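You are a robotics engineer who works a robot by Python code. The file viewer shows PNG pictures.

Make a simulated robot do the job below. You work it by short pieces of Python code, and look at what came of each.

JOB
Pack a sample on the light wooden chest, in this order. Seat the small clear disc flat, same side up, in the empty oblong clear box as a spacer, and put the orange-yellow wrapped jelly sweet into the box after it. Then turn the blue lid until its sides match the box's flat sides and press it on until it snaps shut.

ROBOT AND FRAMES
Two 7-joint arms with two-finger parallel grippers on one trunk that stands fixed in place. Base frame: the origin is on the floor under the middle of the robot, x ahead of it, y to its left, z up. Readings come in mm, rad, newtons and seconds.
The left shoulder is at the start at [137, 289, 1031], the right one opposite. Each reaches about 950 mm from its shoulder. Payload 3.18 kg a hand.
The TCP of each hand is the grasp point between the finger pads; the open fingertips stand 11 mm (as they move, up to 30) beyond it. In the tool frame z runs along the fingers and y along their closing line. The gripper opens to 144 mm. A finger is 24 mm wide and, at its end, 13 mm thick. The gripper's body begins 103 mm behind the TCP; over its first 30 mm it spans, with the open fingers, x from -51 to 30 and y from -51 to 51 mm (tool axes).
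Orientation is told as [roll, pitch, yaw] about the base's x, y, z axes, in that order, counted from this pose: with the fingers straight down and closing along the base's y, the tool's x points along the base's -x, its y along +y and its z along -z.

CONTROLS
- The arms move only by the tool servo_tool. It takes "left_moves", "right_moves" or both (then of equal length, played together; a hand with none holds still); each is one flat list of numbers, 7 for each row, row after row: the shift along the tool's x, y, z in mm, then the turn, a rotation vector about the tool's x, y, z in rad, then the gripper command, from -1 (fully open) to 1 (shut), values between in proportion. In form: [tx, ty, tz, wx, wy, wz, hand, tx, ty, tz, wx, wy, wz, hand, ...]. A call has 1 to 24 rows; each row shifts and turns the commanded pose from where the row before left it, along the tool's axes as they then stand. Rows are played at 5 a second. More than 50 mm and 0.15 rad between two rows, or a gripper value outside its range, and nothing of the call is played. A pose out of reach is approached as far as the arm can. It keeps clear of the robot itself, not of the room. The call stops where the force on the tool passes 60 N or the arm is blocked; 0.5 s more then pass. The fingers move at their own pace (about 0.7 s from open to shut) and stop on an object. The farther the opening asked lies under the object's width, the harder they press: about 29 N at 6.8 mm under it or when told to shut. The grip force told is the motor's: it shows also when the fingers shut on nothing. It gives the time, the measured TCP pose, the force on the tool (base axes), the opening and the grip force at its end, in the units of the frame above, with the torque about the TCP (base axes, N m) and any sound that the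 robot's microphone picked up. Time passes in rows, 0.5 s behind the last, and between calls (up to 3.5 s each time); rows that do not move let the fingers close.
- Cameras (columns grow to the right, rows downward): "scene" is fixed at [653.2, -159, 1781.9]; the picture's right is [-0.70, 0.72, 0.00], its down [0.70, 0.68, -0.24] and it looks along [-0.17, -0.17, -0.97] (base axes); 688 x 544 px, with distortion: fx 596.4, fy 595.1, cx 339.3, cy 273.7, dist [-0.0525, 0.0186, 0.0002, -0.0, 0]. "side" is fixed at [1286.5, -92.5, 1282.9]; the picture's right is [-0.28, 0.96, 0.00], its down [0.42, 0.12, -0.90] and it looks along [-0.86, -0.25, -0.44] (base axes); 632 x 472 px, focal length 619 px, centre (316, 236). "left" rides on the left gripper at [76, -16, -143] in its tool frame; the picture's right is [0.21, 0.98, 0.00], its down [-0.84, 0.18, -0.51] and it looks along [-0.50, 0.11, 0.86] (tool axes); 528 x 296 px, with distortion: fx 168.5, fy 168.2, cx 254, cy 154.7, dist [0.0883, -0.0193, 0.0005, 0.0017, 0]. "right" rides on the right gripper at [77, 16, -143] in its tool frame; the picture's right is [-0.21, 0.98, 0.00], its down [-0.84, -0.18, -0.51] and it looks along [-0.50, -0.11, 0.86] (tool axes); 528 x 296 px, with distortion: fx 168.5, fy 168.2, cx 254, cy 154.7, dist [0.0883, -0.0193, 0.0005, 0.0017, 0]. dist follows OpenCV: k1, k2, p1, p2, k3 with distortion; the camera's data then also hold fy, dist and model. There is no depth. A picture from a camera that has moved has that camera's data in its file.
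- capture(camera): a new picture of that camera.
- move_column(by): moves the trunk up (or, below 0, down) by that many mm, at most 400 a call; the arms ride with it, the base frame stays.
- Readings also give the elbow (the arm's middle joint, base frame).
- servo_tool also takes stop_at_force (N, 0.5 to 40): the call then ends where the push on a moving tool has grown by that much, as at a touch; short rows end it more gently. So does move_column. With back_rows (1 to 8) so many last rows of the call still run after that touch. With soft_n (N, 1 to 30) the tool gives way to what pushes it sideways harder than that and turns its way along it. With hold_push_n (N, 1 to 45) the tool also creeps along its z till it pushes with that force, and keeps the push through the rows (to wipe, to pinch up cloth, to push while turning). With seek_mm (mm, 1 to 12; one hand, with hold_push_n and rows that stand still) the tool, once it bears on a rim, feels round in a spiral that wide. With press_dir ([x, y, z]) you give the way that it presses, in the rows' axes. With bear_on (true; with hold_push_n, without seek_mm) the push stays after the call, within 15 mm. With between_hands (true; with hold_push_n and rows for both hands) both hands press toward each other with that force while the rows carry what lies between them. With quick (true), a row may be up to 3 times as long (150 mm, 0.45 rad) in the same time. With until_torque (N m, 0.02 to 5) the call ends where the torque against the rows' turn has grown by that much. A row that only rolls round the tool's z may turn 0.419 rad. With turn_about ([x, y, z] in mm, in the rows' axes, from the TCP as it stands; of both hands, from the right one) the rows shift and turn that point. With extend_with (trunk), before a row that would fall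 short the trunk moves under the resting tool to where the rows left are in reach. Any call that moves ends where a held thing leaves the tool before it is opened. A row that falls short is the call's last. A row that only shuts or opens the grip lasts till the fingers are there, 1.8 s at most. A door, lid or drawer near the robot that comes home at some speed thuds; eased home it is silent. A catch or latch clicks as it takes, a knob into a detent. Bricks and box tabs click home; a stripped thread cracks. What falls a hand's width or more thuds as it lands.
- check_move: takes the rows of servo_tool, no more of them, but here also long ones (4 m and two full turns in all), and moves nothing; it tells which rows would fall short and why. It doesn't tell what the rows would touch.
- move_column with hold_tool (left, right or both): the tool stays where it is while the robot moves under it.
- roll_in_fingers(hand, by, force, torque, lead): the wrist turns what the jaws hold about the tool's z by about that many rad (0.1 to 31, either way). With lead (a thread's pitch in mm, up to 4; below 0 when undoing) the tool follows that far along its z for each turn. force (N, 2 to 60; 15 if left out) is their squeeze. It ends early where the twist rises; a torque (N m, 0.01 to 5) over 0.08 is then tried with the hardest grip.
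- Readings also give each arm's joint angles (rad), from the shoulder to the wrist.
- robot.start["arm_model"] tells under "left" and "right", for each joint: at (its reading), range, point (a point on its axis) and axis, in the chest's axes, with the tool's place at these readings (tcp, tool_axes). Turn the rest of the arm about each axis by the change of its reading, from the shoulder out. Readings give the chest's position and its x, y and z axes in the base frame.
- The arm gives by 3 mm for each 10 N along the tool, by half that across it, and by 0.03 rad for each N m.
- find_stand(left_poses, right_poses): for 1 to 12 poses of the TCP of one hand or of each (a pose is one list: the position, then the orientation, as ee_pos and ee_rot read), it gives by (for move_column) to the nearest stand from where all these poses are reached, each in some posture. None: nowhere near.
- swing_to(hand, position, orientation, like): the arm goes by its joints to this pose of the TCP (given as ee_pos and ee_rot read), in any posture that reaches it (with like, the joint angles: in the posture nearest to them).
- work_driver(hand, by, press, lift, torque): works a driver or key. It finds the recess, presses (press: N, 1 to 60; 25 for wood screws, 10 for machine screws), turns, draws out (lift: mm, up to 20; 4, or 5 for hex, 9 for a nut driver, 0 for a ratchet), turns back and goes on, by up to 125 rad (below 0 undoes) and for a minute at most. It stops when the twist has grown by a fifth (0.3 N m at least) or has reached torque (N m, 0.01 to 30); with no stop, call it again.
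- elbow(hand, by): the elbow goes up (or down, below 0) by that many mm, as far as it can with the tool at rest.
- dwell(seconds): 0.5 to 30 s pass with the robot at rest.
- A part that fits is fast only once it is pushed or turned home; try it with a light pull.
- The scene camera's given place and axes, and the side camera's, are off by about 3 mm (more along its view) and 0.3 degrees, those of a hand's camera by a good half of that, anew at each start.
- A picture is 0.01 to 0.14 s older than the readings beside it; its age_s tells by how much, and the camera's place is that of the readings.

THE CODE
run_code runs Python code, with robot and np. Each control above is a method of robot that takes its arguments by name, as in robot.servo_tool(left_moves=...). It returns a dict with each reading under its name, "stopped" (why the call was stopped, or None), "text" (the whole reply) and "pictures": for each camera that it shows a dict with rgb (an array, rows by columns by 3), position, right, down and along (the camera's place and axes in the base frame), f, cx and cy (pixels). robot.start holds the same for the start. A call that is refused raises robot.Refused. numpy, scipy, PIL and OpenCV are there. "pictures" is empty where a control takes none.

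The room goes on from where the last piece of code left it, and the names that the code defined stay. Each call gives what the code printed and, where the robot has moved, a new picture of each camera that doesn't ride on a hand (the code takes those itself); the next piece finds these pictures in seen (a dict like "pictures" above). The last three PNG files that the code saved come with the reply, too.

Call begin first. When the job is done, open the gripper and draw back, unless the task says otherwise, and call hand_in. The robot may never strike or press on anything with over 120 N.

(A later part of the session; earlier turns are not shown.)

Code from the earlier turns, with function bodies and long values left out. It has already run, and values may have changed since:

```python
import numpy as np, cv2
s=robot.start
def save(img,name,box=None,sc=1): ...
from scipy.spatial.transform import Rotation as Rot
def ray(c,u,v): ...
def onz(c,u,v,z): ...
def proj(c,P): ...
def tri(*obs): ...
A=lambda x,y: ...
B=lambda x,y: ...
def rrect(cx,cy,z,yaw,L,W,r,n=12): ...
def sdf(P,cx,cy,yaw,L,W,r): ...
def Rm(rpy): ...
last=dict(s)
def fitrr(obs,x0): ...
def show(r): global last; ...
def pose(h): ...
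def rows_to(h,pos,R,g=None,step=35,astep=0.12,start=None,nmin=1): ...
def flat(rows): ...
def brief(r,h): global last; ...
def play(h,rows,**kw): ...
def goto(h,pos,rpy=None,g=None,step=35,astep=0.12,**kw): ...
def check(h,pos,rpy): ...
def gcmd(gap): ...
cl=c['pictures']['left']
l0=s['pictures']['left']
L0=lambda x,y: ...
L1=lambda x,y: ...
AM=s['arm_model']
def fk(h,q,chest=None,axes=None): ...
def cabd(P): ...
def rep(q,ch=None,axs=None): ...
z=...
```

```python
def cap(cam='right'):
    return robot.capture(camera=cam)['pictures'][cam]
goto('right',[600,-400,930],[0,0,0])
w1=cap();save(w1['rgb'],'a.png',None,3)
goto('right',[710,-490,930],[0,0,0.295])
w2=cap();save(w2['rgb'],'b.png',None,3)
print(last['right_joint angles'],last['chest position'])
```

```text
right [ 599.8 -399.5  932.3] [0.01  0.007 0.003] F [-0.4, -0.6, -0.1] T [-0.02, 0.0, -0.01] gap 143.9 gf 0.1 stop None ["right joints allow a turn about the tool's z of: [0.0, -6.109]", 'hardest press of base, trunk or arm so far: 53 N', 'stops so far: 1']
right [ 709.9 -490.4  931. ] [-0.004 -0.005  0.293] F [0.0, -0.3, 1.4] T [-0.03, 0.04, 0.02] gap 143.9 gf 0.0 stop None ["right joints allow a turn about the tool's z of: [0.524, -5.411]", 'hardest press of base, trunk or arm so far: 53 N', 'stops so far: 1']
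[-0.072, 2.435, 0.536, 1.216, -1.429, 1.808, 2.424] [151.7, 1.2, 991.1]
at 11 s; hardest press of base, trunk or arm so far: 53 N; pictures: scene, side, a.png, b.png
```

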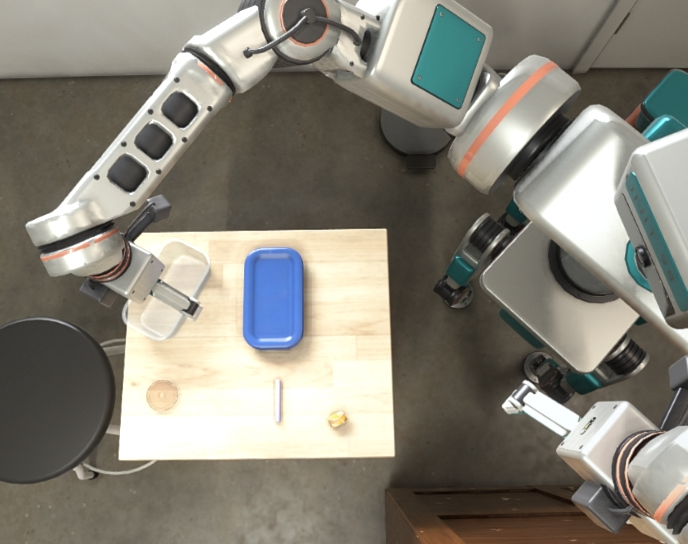

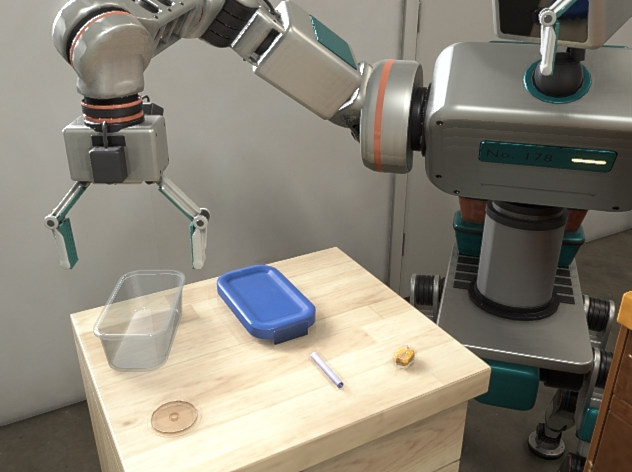

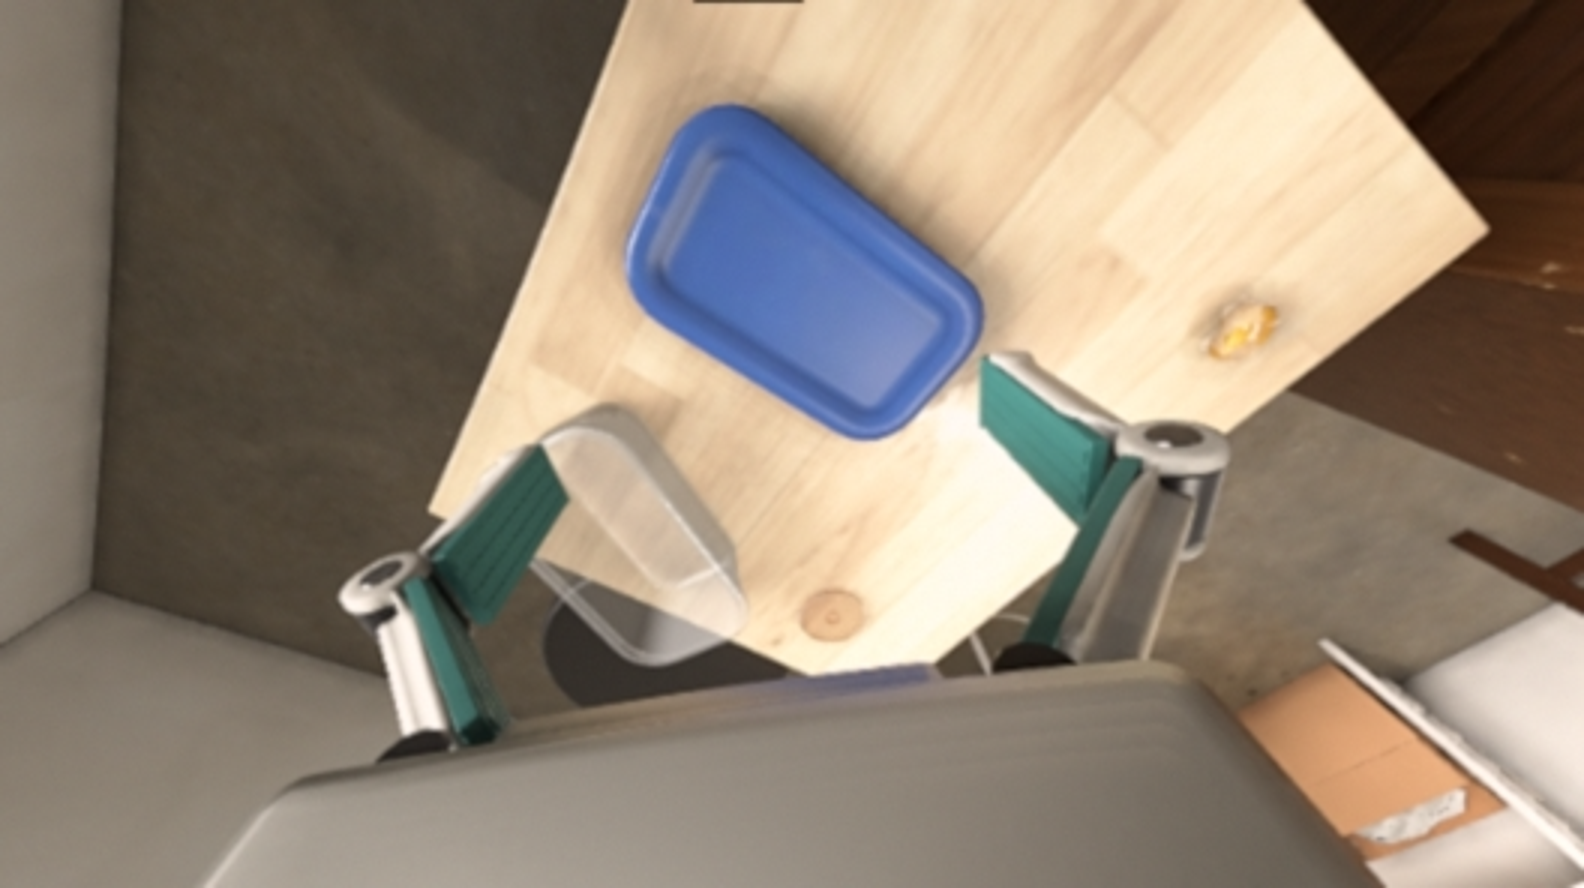

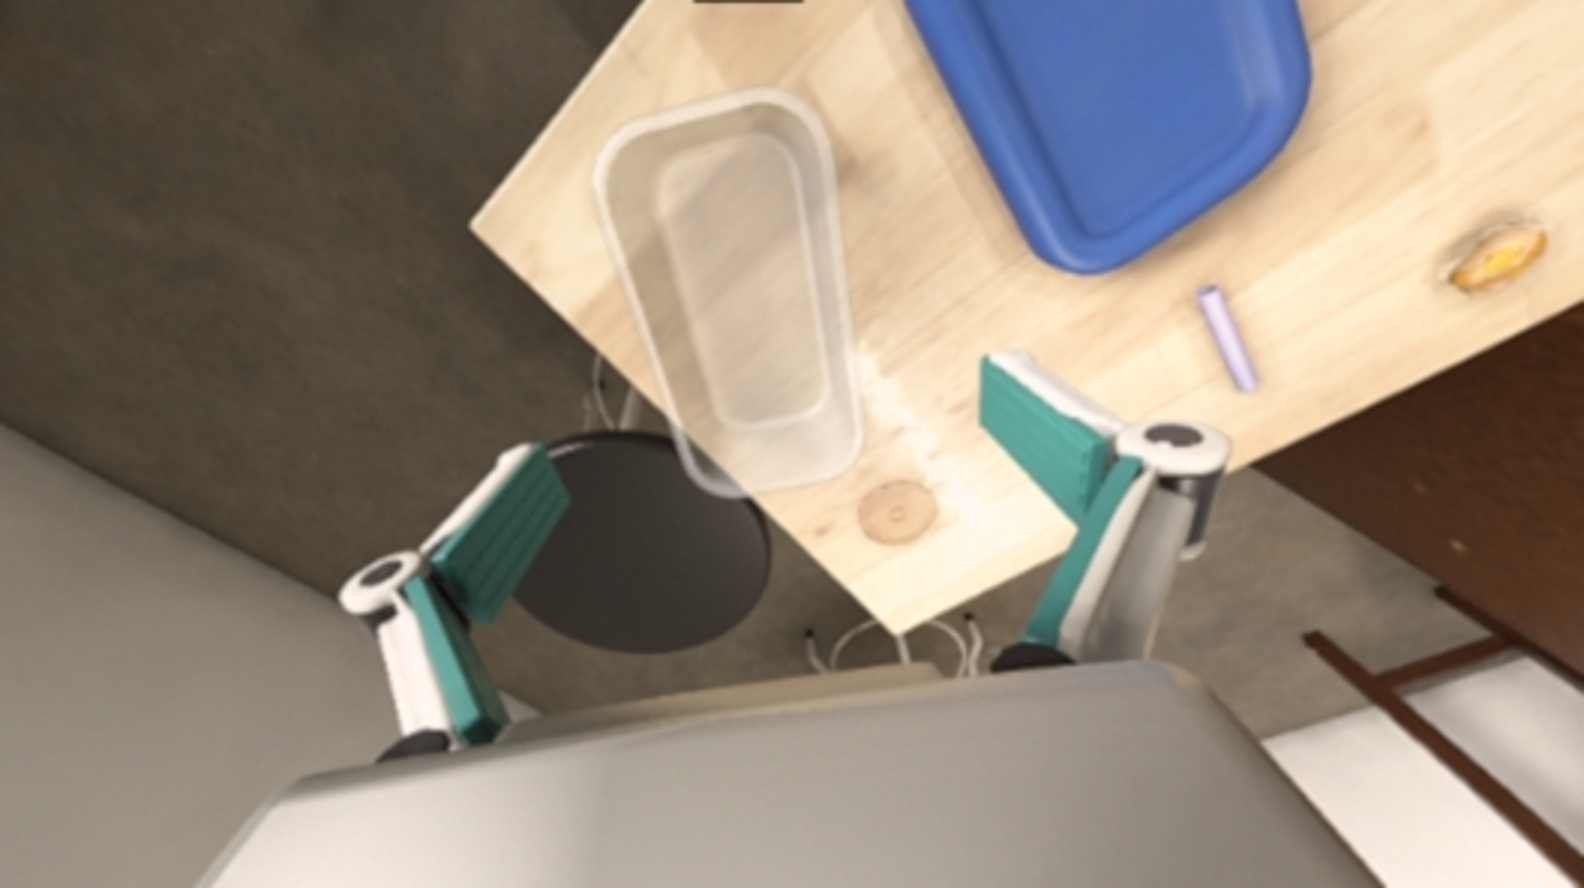

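```python
goto('right',[780,-410,920],[0,-0.07,0.1],g=gcmd(80))
w3=cap();save(w3['rgb'],'a.png',None,3)
goto('right',[822,-390,880],[0,-0.07,0.1],step=20)
w4=cap();save(w4['rgb'],'b.png',None,3)
print(last['right_joint angles'],last['chest position'])
```

```text
right [ 779.  -411.1  919.5] [-0.007 -0.072  0.096] F [1.0, 0.7, 0.1] T [-0.04, 0.02, 0.02] gap 80.0 gf 0.1 stop None ["right joints allow a turn about the tool's z of: [0.175, -5.585]", 'hardest press of base, trunk or arm so far: 53 N', 'stops so far: 1']
right [ 818.2 -392.1  882.7] [-0.001 -0.072  0.101] F [-0.5, 0.0, 0.0] T [0.01, 0.01, 0.0] gap 80.0 gf 0.0 stop None ['right hand out of reach, approached as far as the arm can: row 4 (row 4: joint 2 at its end (1 is at the shoulder); short by 4.0 mm and 0.0 rad)', "right joints allow a turn about the tool's z of: [0.349, -5.585]", 'hardest press of base, trunk or arm so far: 53 N', 'stops so far: 1']
[-0.737, 2.56, 1.597, 0.878, -2.283, 2.154, 2.594] [150.6, 1.6, 992.7]
at 15 s; hardest press of base, trunk or arm so far: 53 N; pictures: scene, side, a.png, b.png
```

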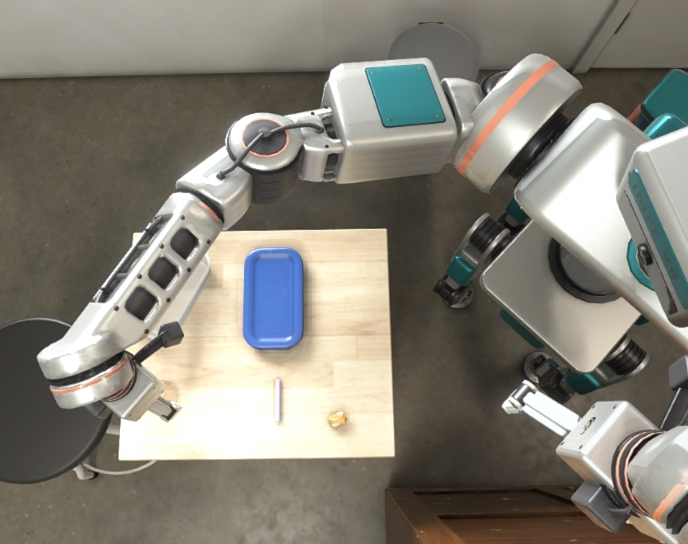

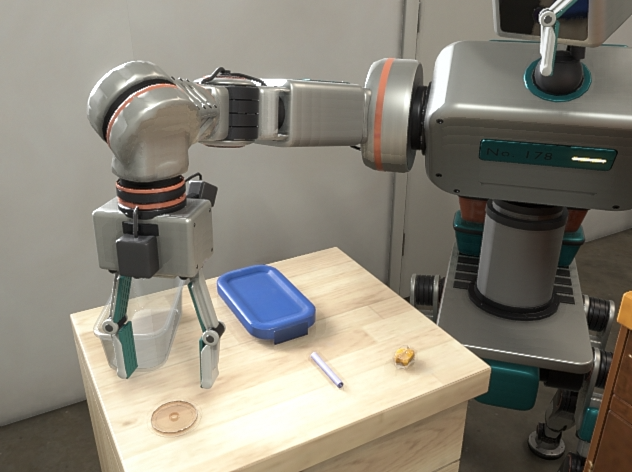

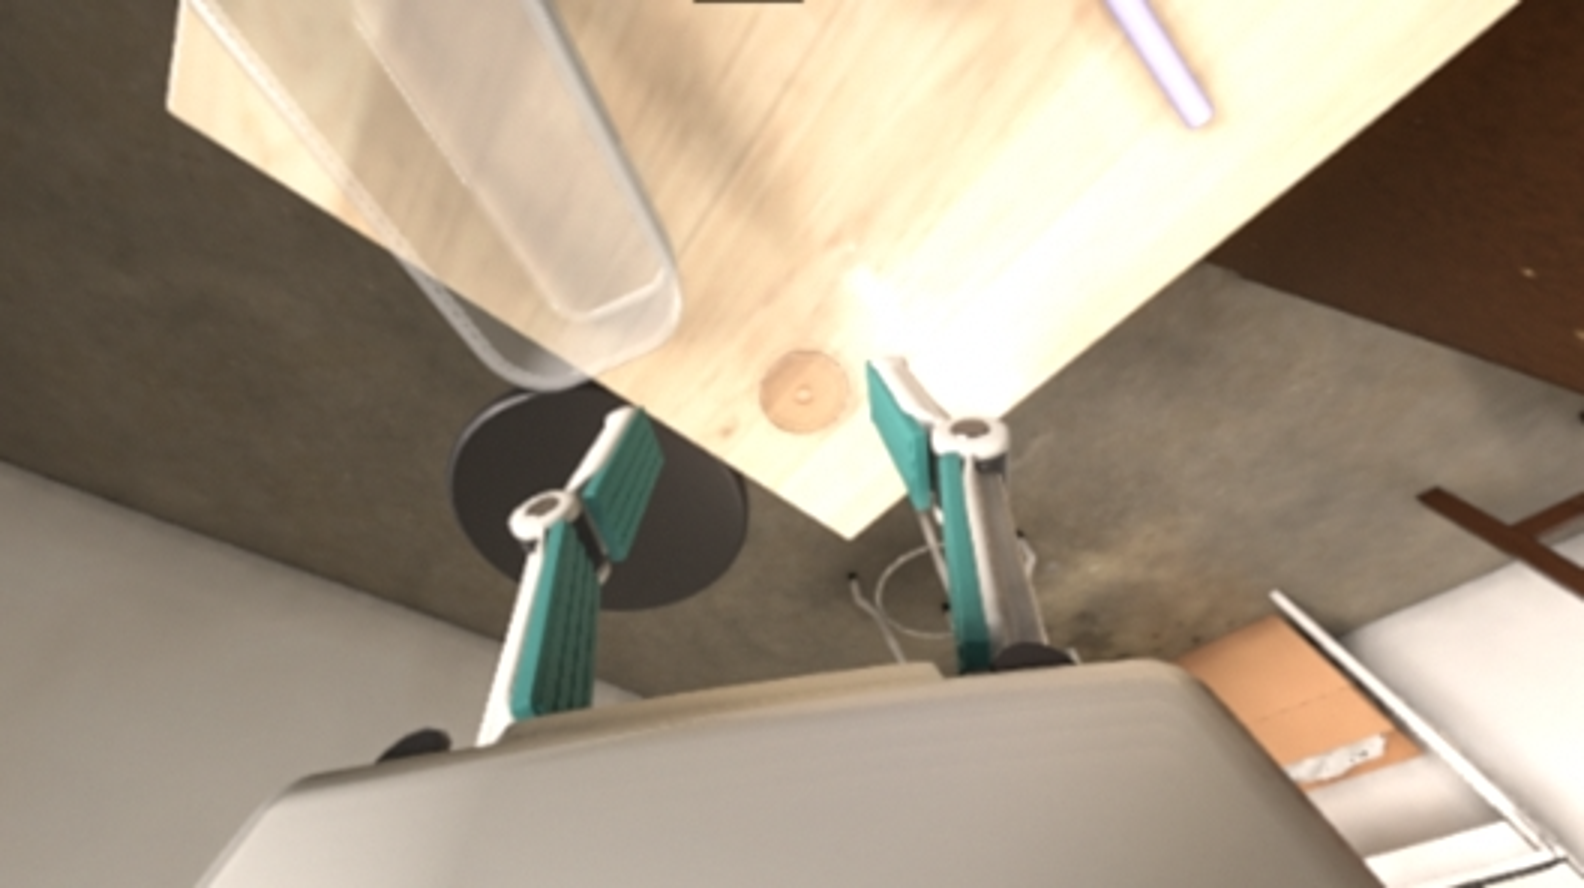

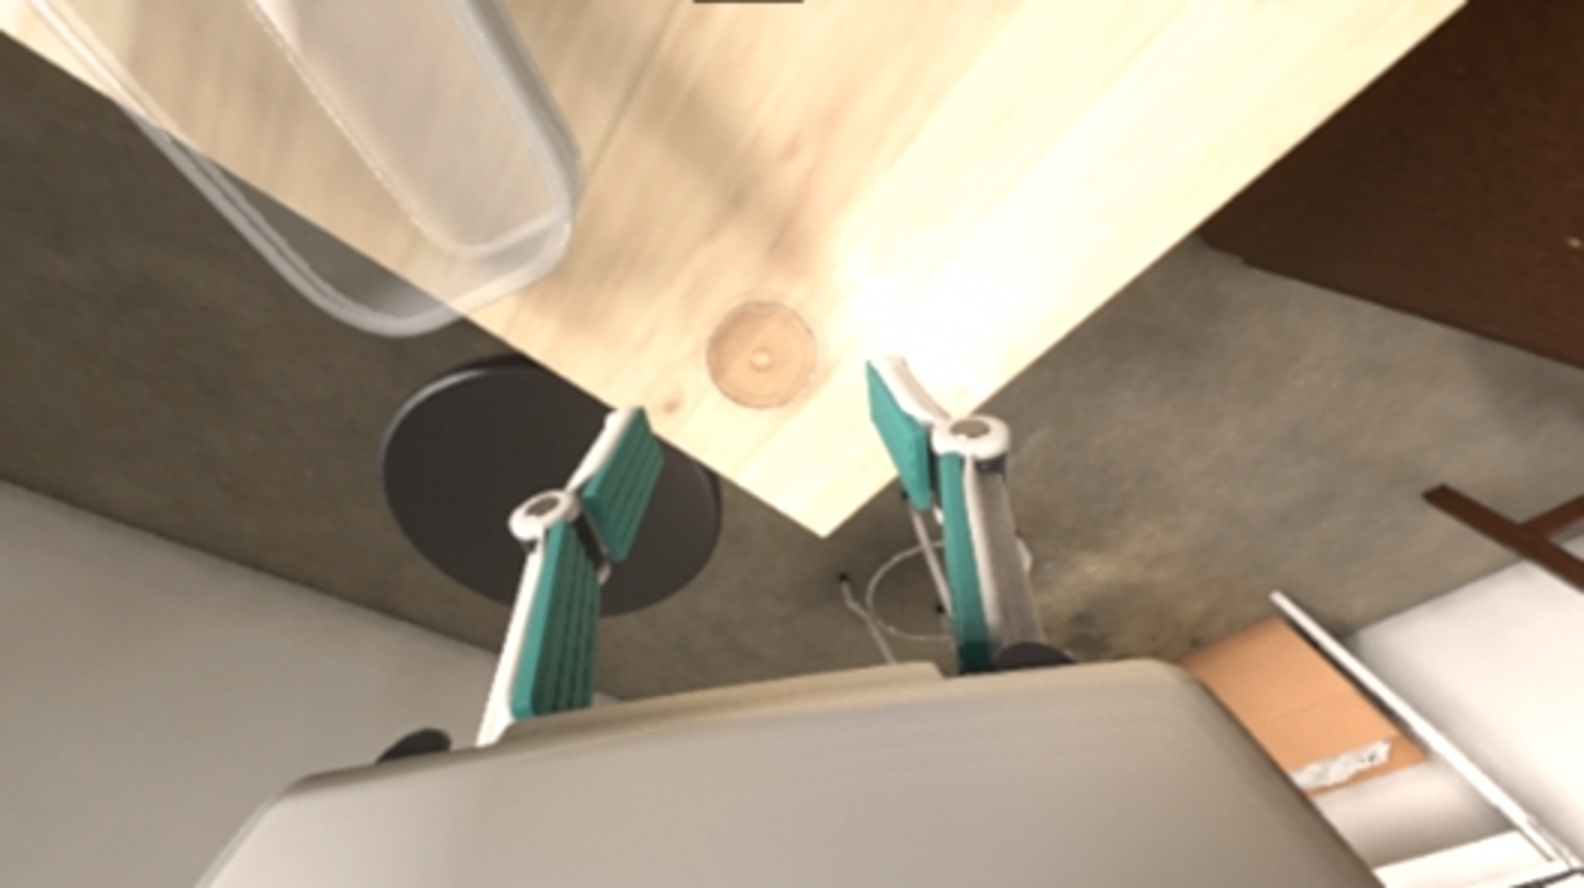

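```python
W=lambda c,x,y,k=3:(c,(x+.5)/k-.5,(y+.5)/k-.5)
print(tri(W(w1,832,617),W(w2,898,514),W(w3,804,394),W(w4,761,358)))
print(tri(W(w1,832,617),W(w2,898,514),W(w3,804,394),W(w4,761,358),A(247,740),B(373,558)))
print('corner',tri(W(w2,898,633),W(w3,850,540),W(w4,823,538)),onz(*A(76,1000),804))
print('corner TL',tri(W(w1,430,510),W(w2,470,226),W(w3,167,108)))
for p in [(707,355),(817,355),(762,301),(762,408)]: print(onz(*W(w4,*p),807).round(1))
print(last['right_elbow'])
save(w4['rgb'],'a.png',(220,85,290,150),12)
save(s['pictures']['side']['rgb'],'b.png',(140,390,210,445),14)
for pit in [-0.07,-0.1,-0.13]:
    check('right',[822,-390,828],[0,pit,0.1])
```

```text
(array([ 818.1, -394.1,  804.9]), [1.2, 0.5, 0.1, 1.3])
(array([ 821.2, -393.2,  802.2]), [2.2, 0.4, 1.6, 2.1, 5.7, 2.4])
corner (array([ 932.8, -369.8,  802. ]), [1.0, 1.0, 0.5]) [ 942.85915033 -365.19405215  804.        ]
corner TL (array([ 670.1, -635.6,  798.2]), [0.7, 0.8, 0.6])
[ 812.9 -416.4  807. ]
[ 818.5 -368.   807. ]
[ 792.3 -389.7  807. ]
[ 841.9 -395.1  807. ]
[478.4, -460.6, 1056.4]
every row is in reach
every row is in reach
every row is in reach
at 15 s; hardest press of base, trunk or arm so far: 53 N; pictures: scene, side, a.png, b.png
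```

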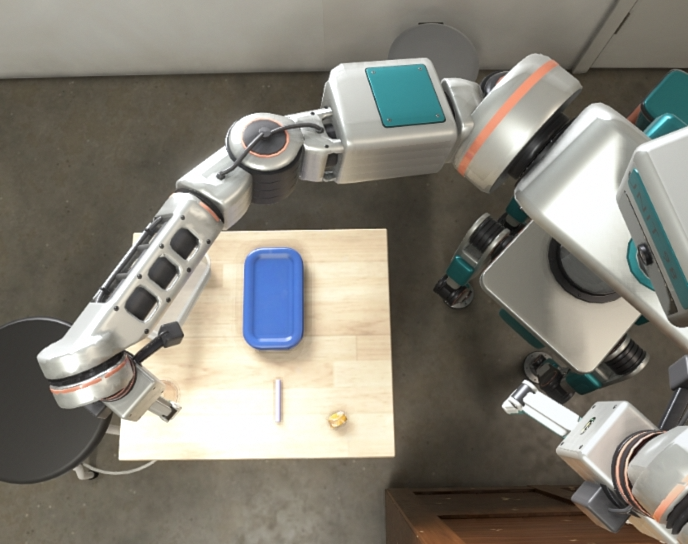

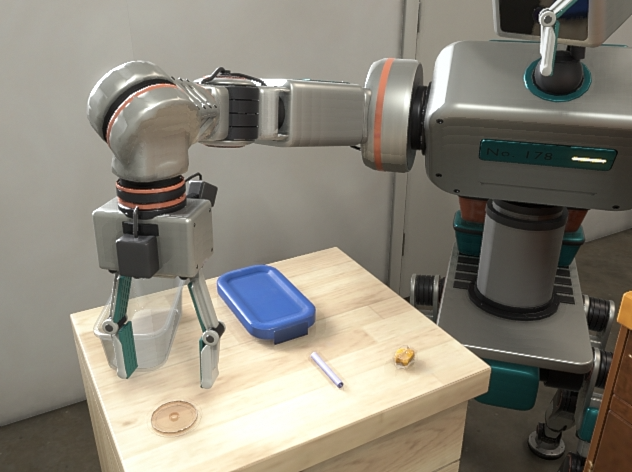

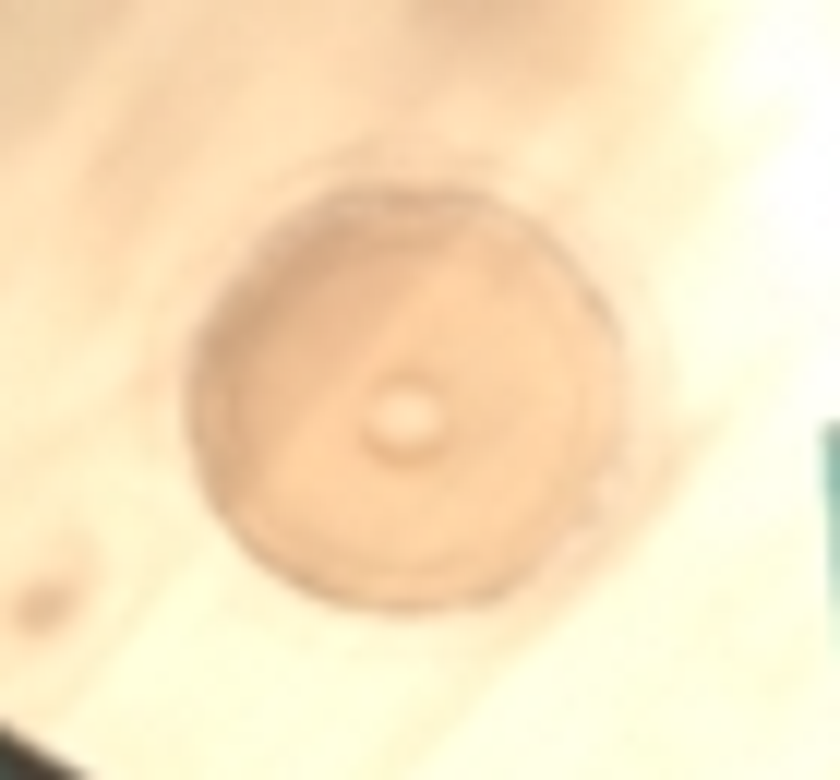

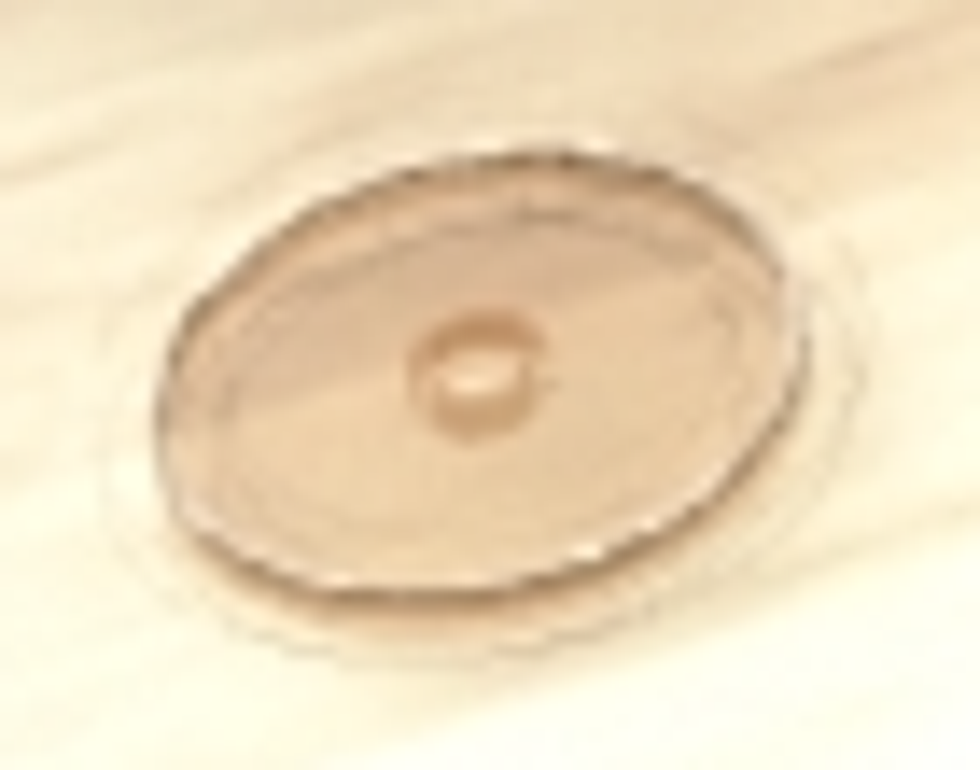

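```python
p,R=pose('right')
def tocam(c,p,R):
    d=dict(c);d['position']=R.T@(np.array(c['position'])-p)
    for k in('right','down','along'): d[k]=R.T@np.array(c[k])
    return d
ct=tocam(w4,p,R);print({k:np.round(ct[k],4) for k in('position','right','down','along')})
save(w4['rgb'],'a.png',(190,105,330,200),10)
save(w2['rgb'],'b.png',(140,105,380,215),6)
for (x,y,yy) in [(643,408,-40),(663,457,-40),(868,362,40),(870,412,40),(543,445,-72),(569,495,-72),(981,358,72),(980,420,72)]:
    o,r_=ray(*W(ct,x,y));print((o+r_*(yy-o[1])/r_[1]).round(1))
for zt in [20,25,30]:
    print(zt,(proj(ct,[[12,-40,zt],[-12,-40,zt],[12,40,zt],[-12,40,zt]])*3+1).round())
print((proj(ct,[[12,-72,11],[-12,-72,11],[12,72,11],[-12,72,11]])*3+1).round())
```

```text
{'position': array([  77.8869,   15.0085, -143.6903]), 'right': array([-0.208 ,  0.9781, -0.0025]), 'down': array([-0.844 , -0.1808, -0.5049]), 'along': array([-0.4943, -0.1029,  0.8632])}
[ 16.5 -40.   17.8]
[ -4.6 -40.   19.9]
[10.2 40.  34.7]
[-14.4  40.   44.1]
[ 15.2 -72.    5.5]
[ -5.5 -72.    6.1]
[11.3 72.  14.7]
[-11.  72.  15.]
20 [[648. 417.]
 [669. 473.]
 [875. 371.]
 [882. 434.]]
25 [[651. 411.]
 [671. 467.]
 [873. 366.]
 [879. 428.]]
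30 [[654. 405.]
 [673. 460.]
 [870. 362.]
 [876. 422.]]
[[553. 445.]
 [581. 502.]
 [986. 360.]
 [984. 428.]]
at 15 s; hardest press of base, trunk or arm so far: 53 N; pictures: a.png, b.png
```

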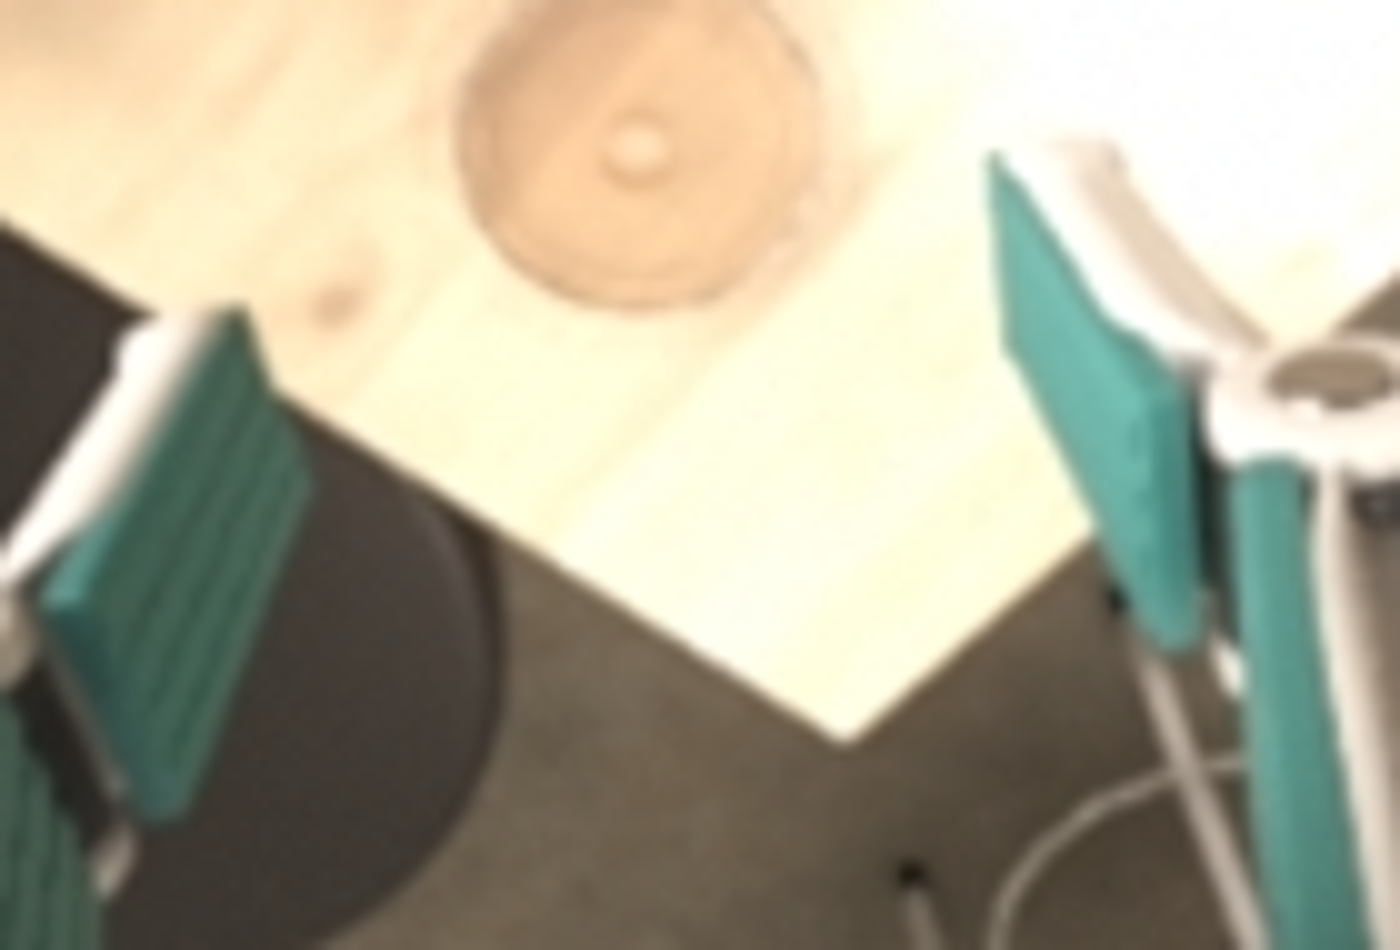

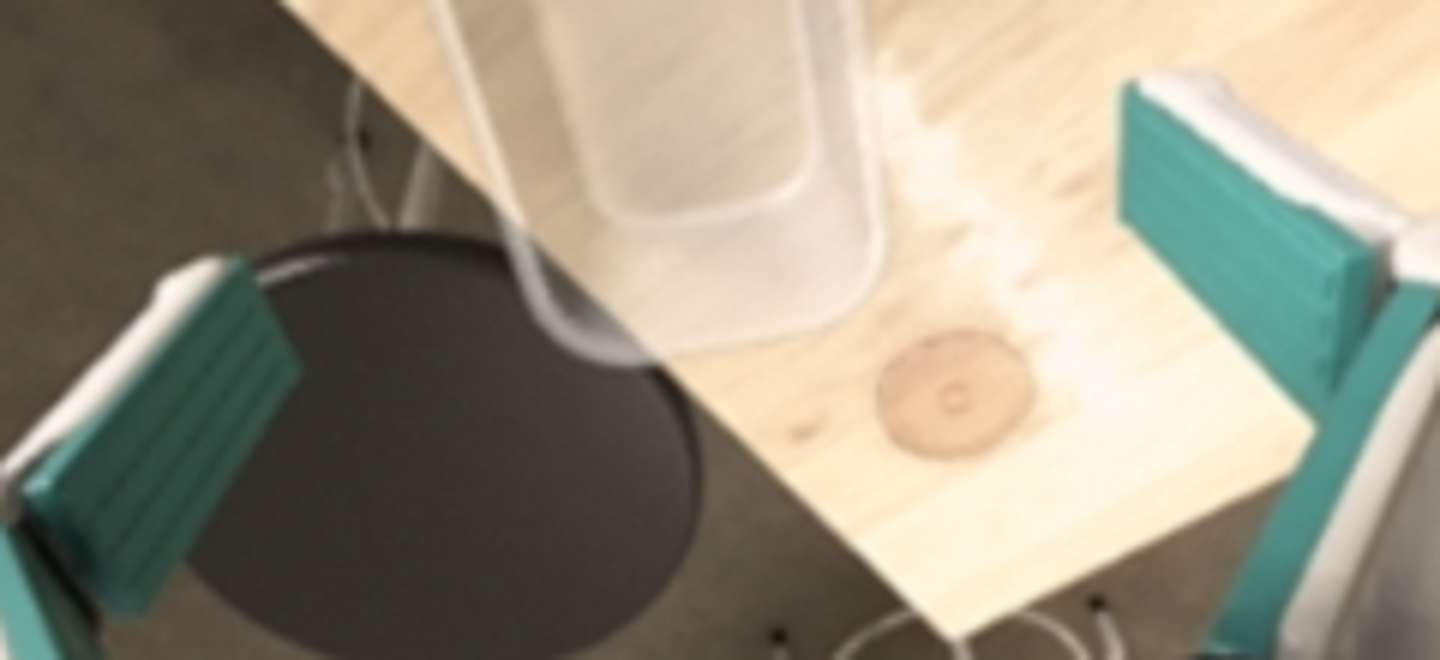

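```python
goto('right',[818,-391.5,848],[0,-0.06,0.1],g=gcmd(66),step=12)
w5=cap();save(w5['rgb'],'a.png',(170,80,350,200),8)
print(onz(*W(w5,0,0),807), last['right_elbow'])
```

```text
right [ 821.1 -392.3  844. ] [ 0.002 -0.059  0.101] F [0.3, 0.1, 0.2] T [0.03, 0.01, -0.01] gap 65.2 gf 0.0 stop None ["right joints allow a turn about the tool's z of: [0.349, -5.76]", 'hardest press of base, trunk or arm so far: 53 N', 'stops so far: 1']
[ 693.39437526 -564.46926668  807.        ] [480.8, -465.9, 1028.3]
at 17 s; hardest press of base, trunk or arm so far: 53 N; pictures: scene, side, a.png
```

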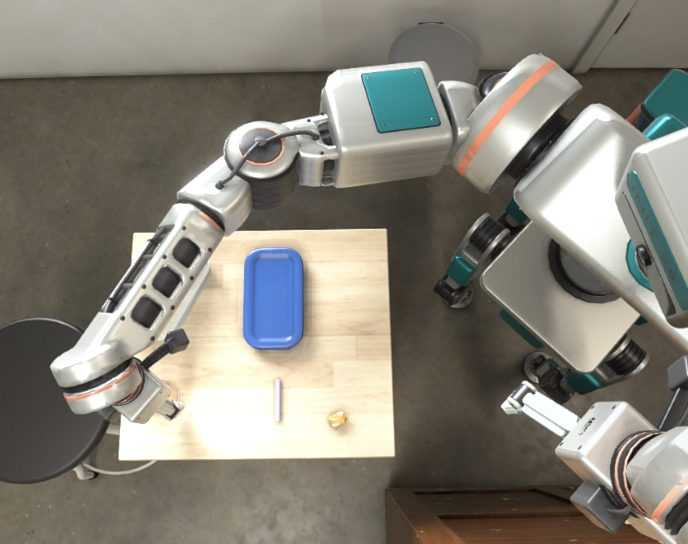

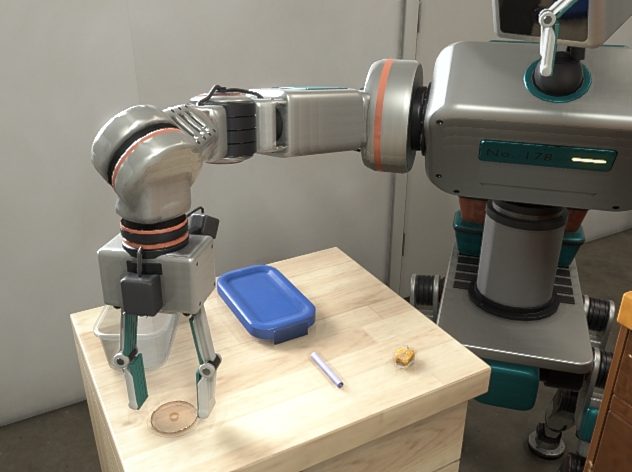

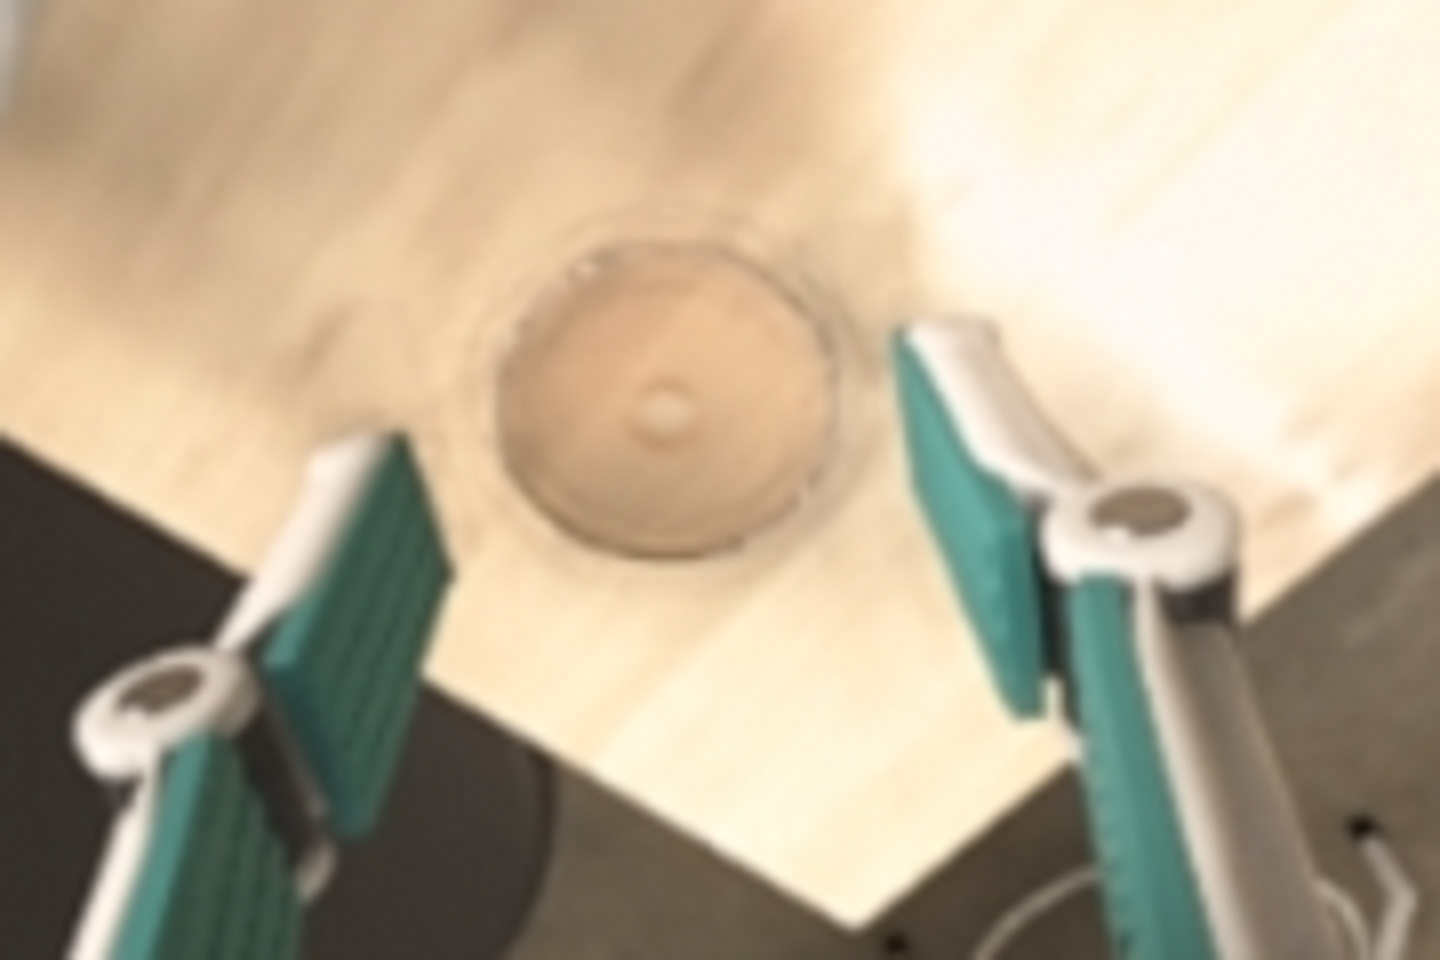

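```python
print(onz(*W(w5,170*8+662,80*8+410,8),805))
def rel(h,d,n=1,g=None,rv=(0,0,0),**kw):
    # base-frame shift d and base-frame turn rv, in n rows
    p,R=pose(h)
    R1=Rot.from_rotvec(np.array(rv,float)).as_matrix()@R
    return play(h,rows_to(h,p+np.array(d,float),R1,g,step=45,nmin=n),**kw)
rel('right',[-2.5,0.5,-4],2,g=gcmd(60))
r=rel('right',[0,0,-14],14,stop_at_force=3)
```

```text
[ 818.13514395 -393.61238636  805.        ]
right [ 816.5 -390.   842.5] [ 0.002 -0.059  0.101] F [0.1, 0.0, -0.1] T [0.01, 0.03, 0.01] gap 59.7 gf 0.2 stop None ["right joints allow a turn about the tool's z of: [0.349, -5.76]", 'hardest press of base, trunk or arm so far: 53 N', 'stops so far: 1']
right [ 815.5 -389.2  830.2] [ 0.002 -0.059  0.101] F [-0.4, 0.2, 1.4] T [-0.06, 0.02, -0.03] gap 59.7 gf 0.0 stop None ["right joints allow a turn about the tool's z of: [0.524, -5.76]", 'hardest press of base, trunk or arm so far: 53 N', 'stops so far: 1']
at 21 s; hardest press of base, trunk or arm so far: 53 N; pictures: scene, side
```

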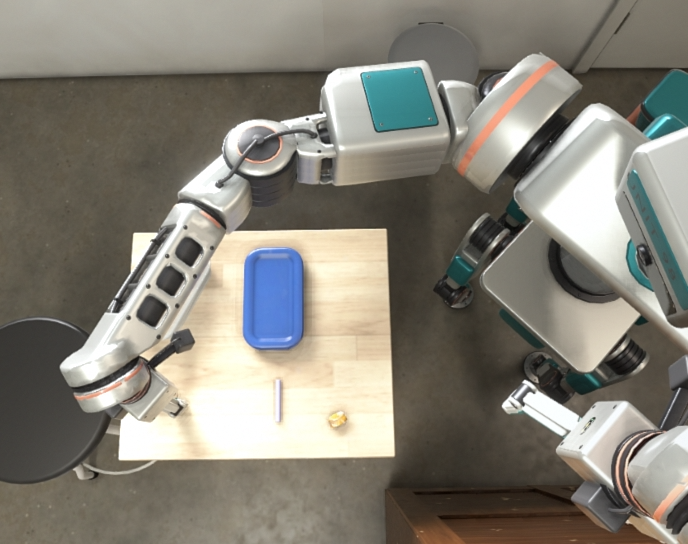

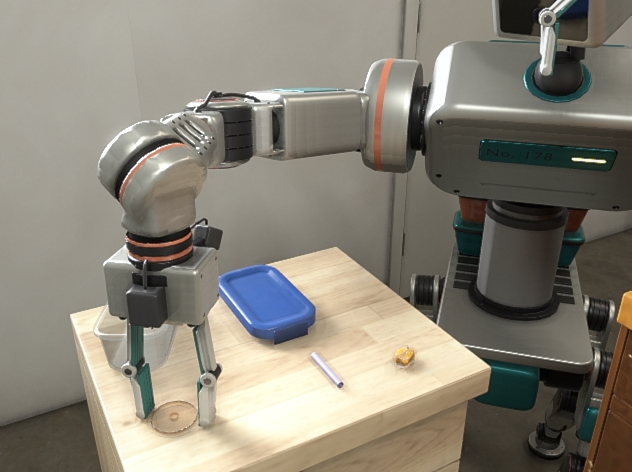

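```python
w6=cap();save(w6['rgb'],'a.png',(170,80,350,200),8)
r=rel('right',[1,-0.7,0],1)
r=rel('right',[0,0,-6],12,stop_at_force=3)
r=robot.dwell(seconds=0.5);brief(r,'right');print(r['right_mean force'])
w7=cap();save(w7['rgb'],'b.png',(170,80,350,200),8)
save(cap('side')['rgb'],'c.png',(115,360,245,450),10)
```

```text
right [ 815.6 -389.3  830.2] [ 0.002 -0.059  0.101] F [-1.6, 0.5, 3.8] T [-0.03, 0.09, -0.03] gap 59.7 gf 0.2 stop None ["right joints allow a turn about the tool's z of: [0.349, -5.76]", 'hardest press of base, trunk or arm so far: 53 N', 'stops so far: 1']
right [ 815.8 -389.4  830.2] [ 0.002 -0.056  0.099] F [-1.3, 1.3, 2.6] T [-0.07, 0.01, -0.02] gap 59.1 gf 0.0 stop stopped in row 5 (right hand): the force on the tool changed by as much as was asked; the commanded pose now lies on the row's line, as far along as the tool got ["right joints allow a turn about the tool's z of: [0.349, -5.76]", 'hardest press of base, trunk or arm so far: 53 N', 'stops so far: 1', "stopped in row 5 (right hand): the force on the tool changed by as much as was asked; the commanded pose now lies on the row's line, as far along as the tool got"]
right [ 817.  -391.   829.2] [ 0.002 -0.057  0.099] F [-1.4, -0.1, 2.0] T [-0.02, 0.03, -0.04] gap 59.1 gf 0.0 stop None ['hardest press of base, trunk or arm so far: 53 N', 'stops so far: 1']
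[-1.3, 0.91, 2.15]
at 24 s; hardest press of base, trunk or arm so far: 53 N; pictures: scene, side, a.png, b.png, c.png
```

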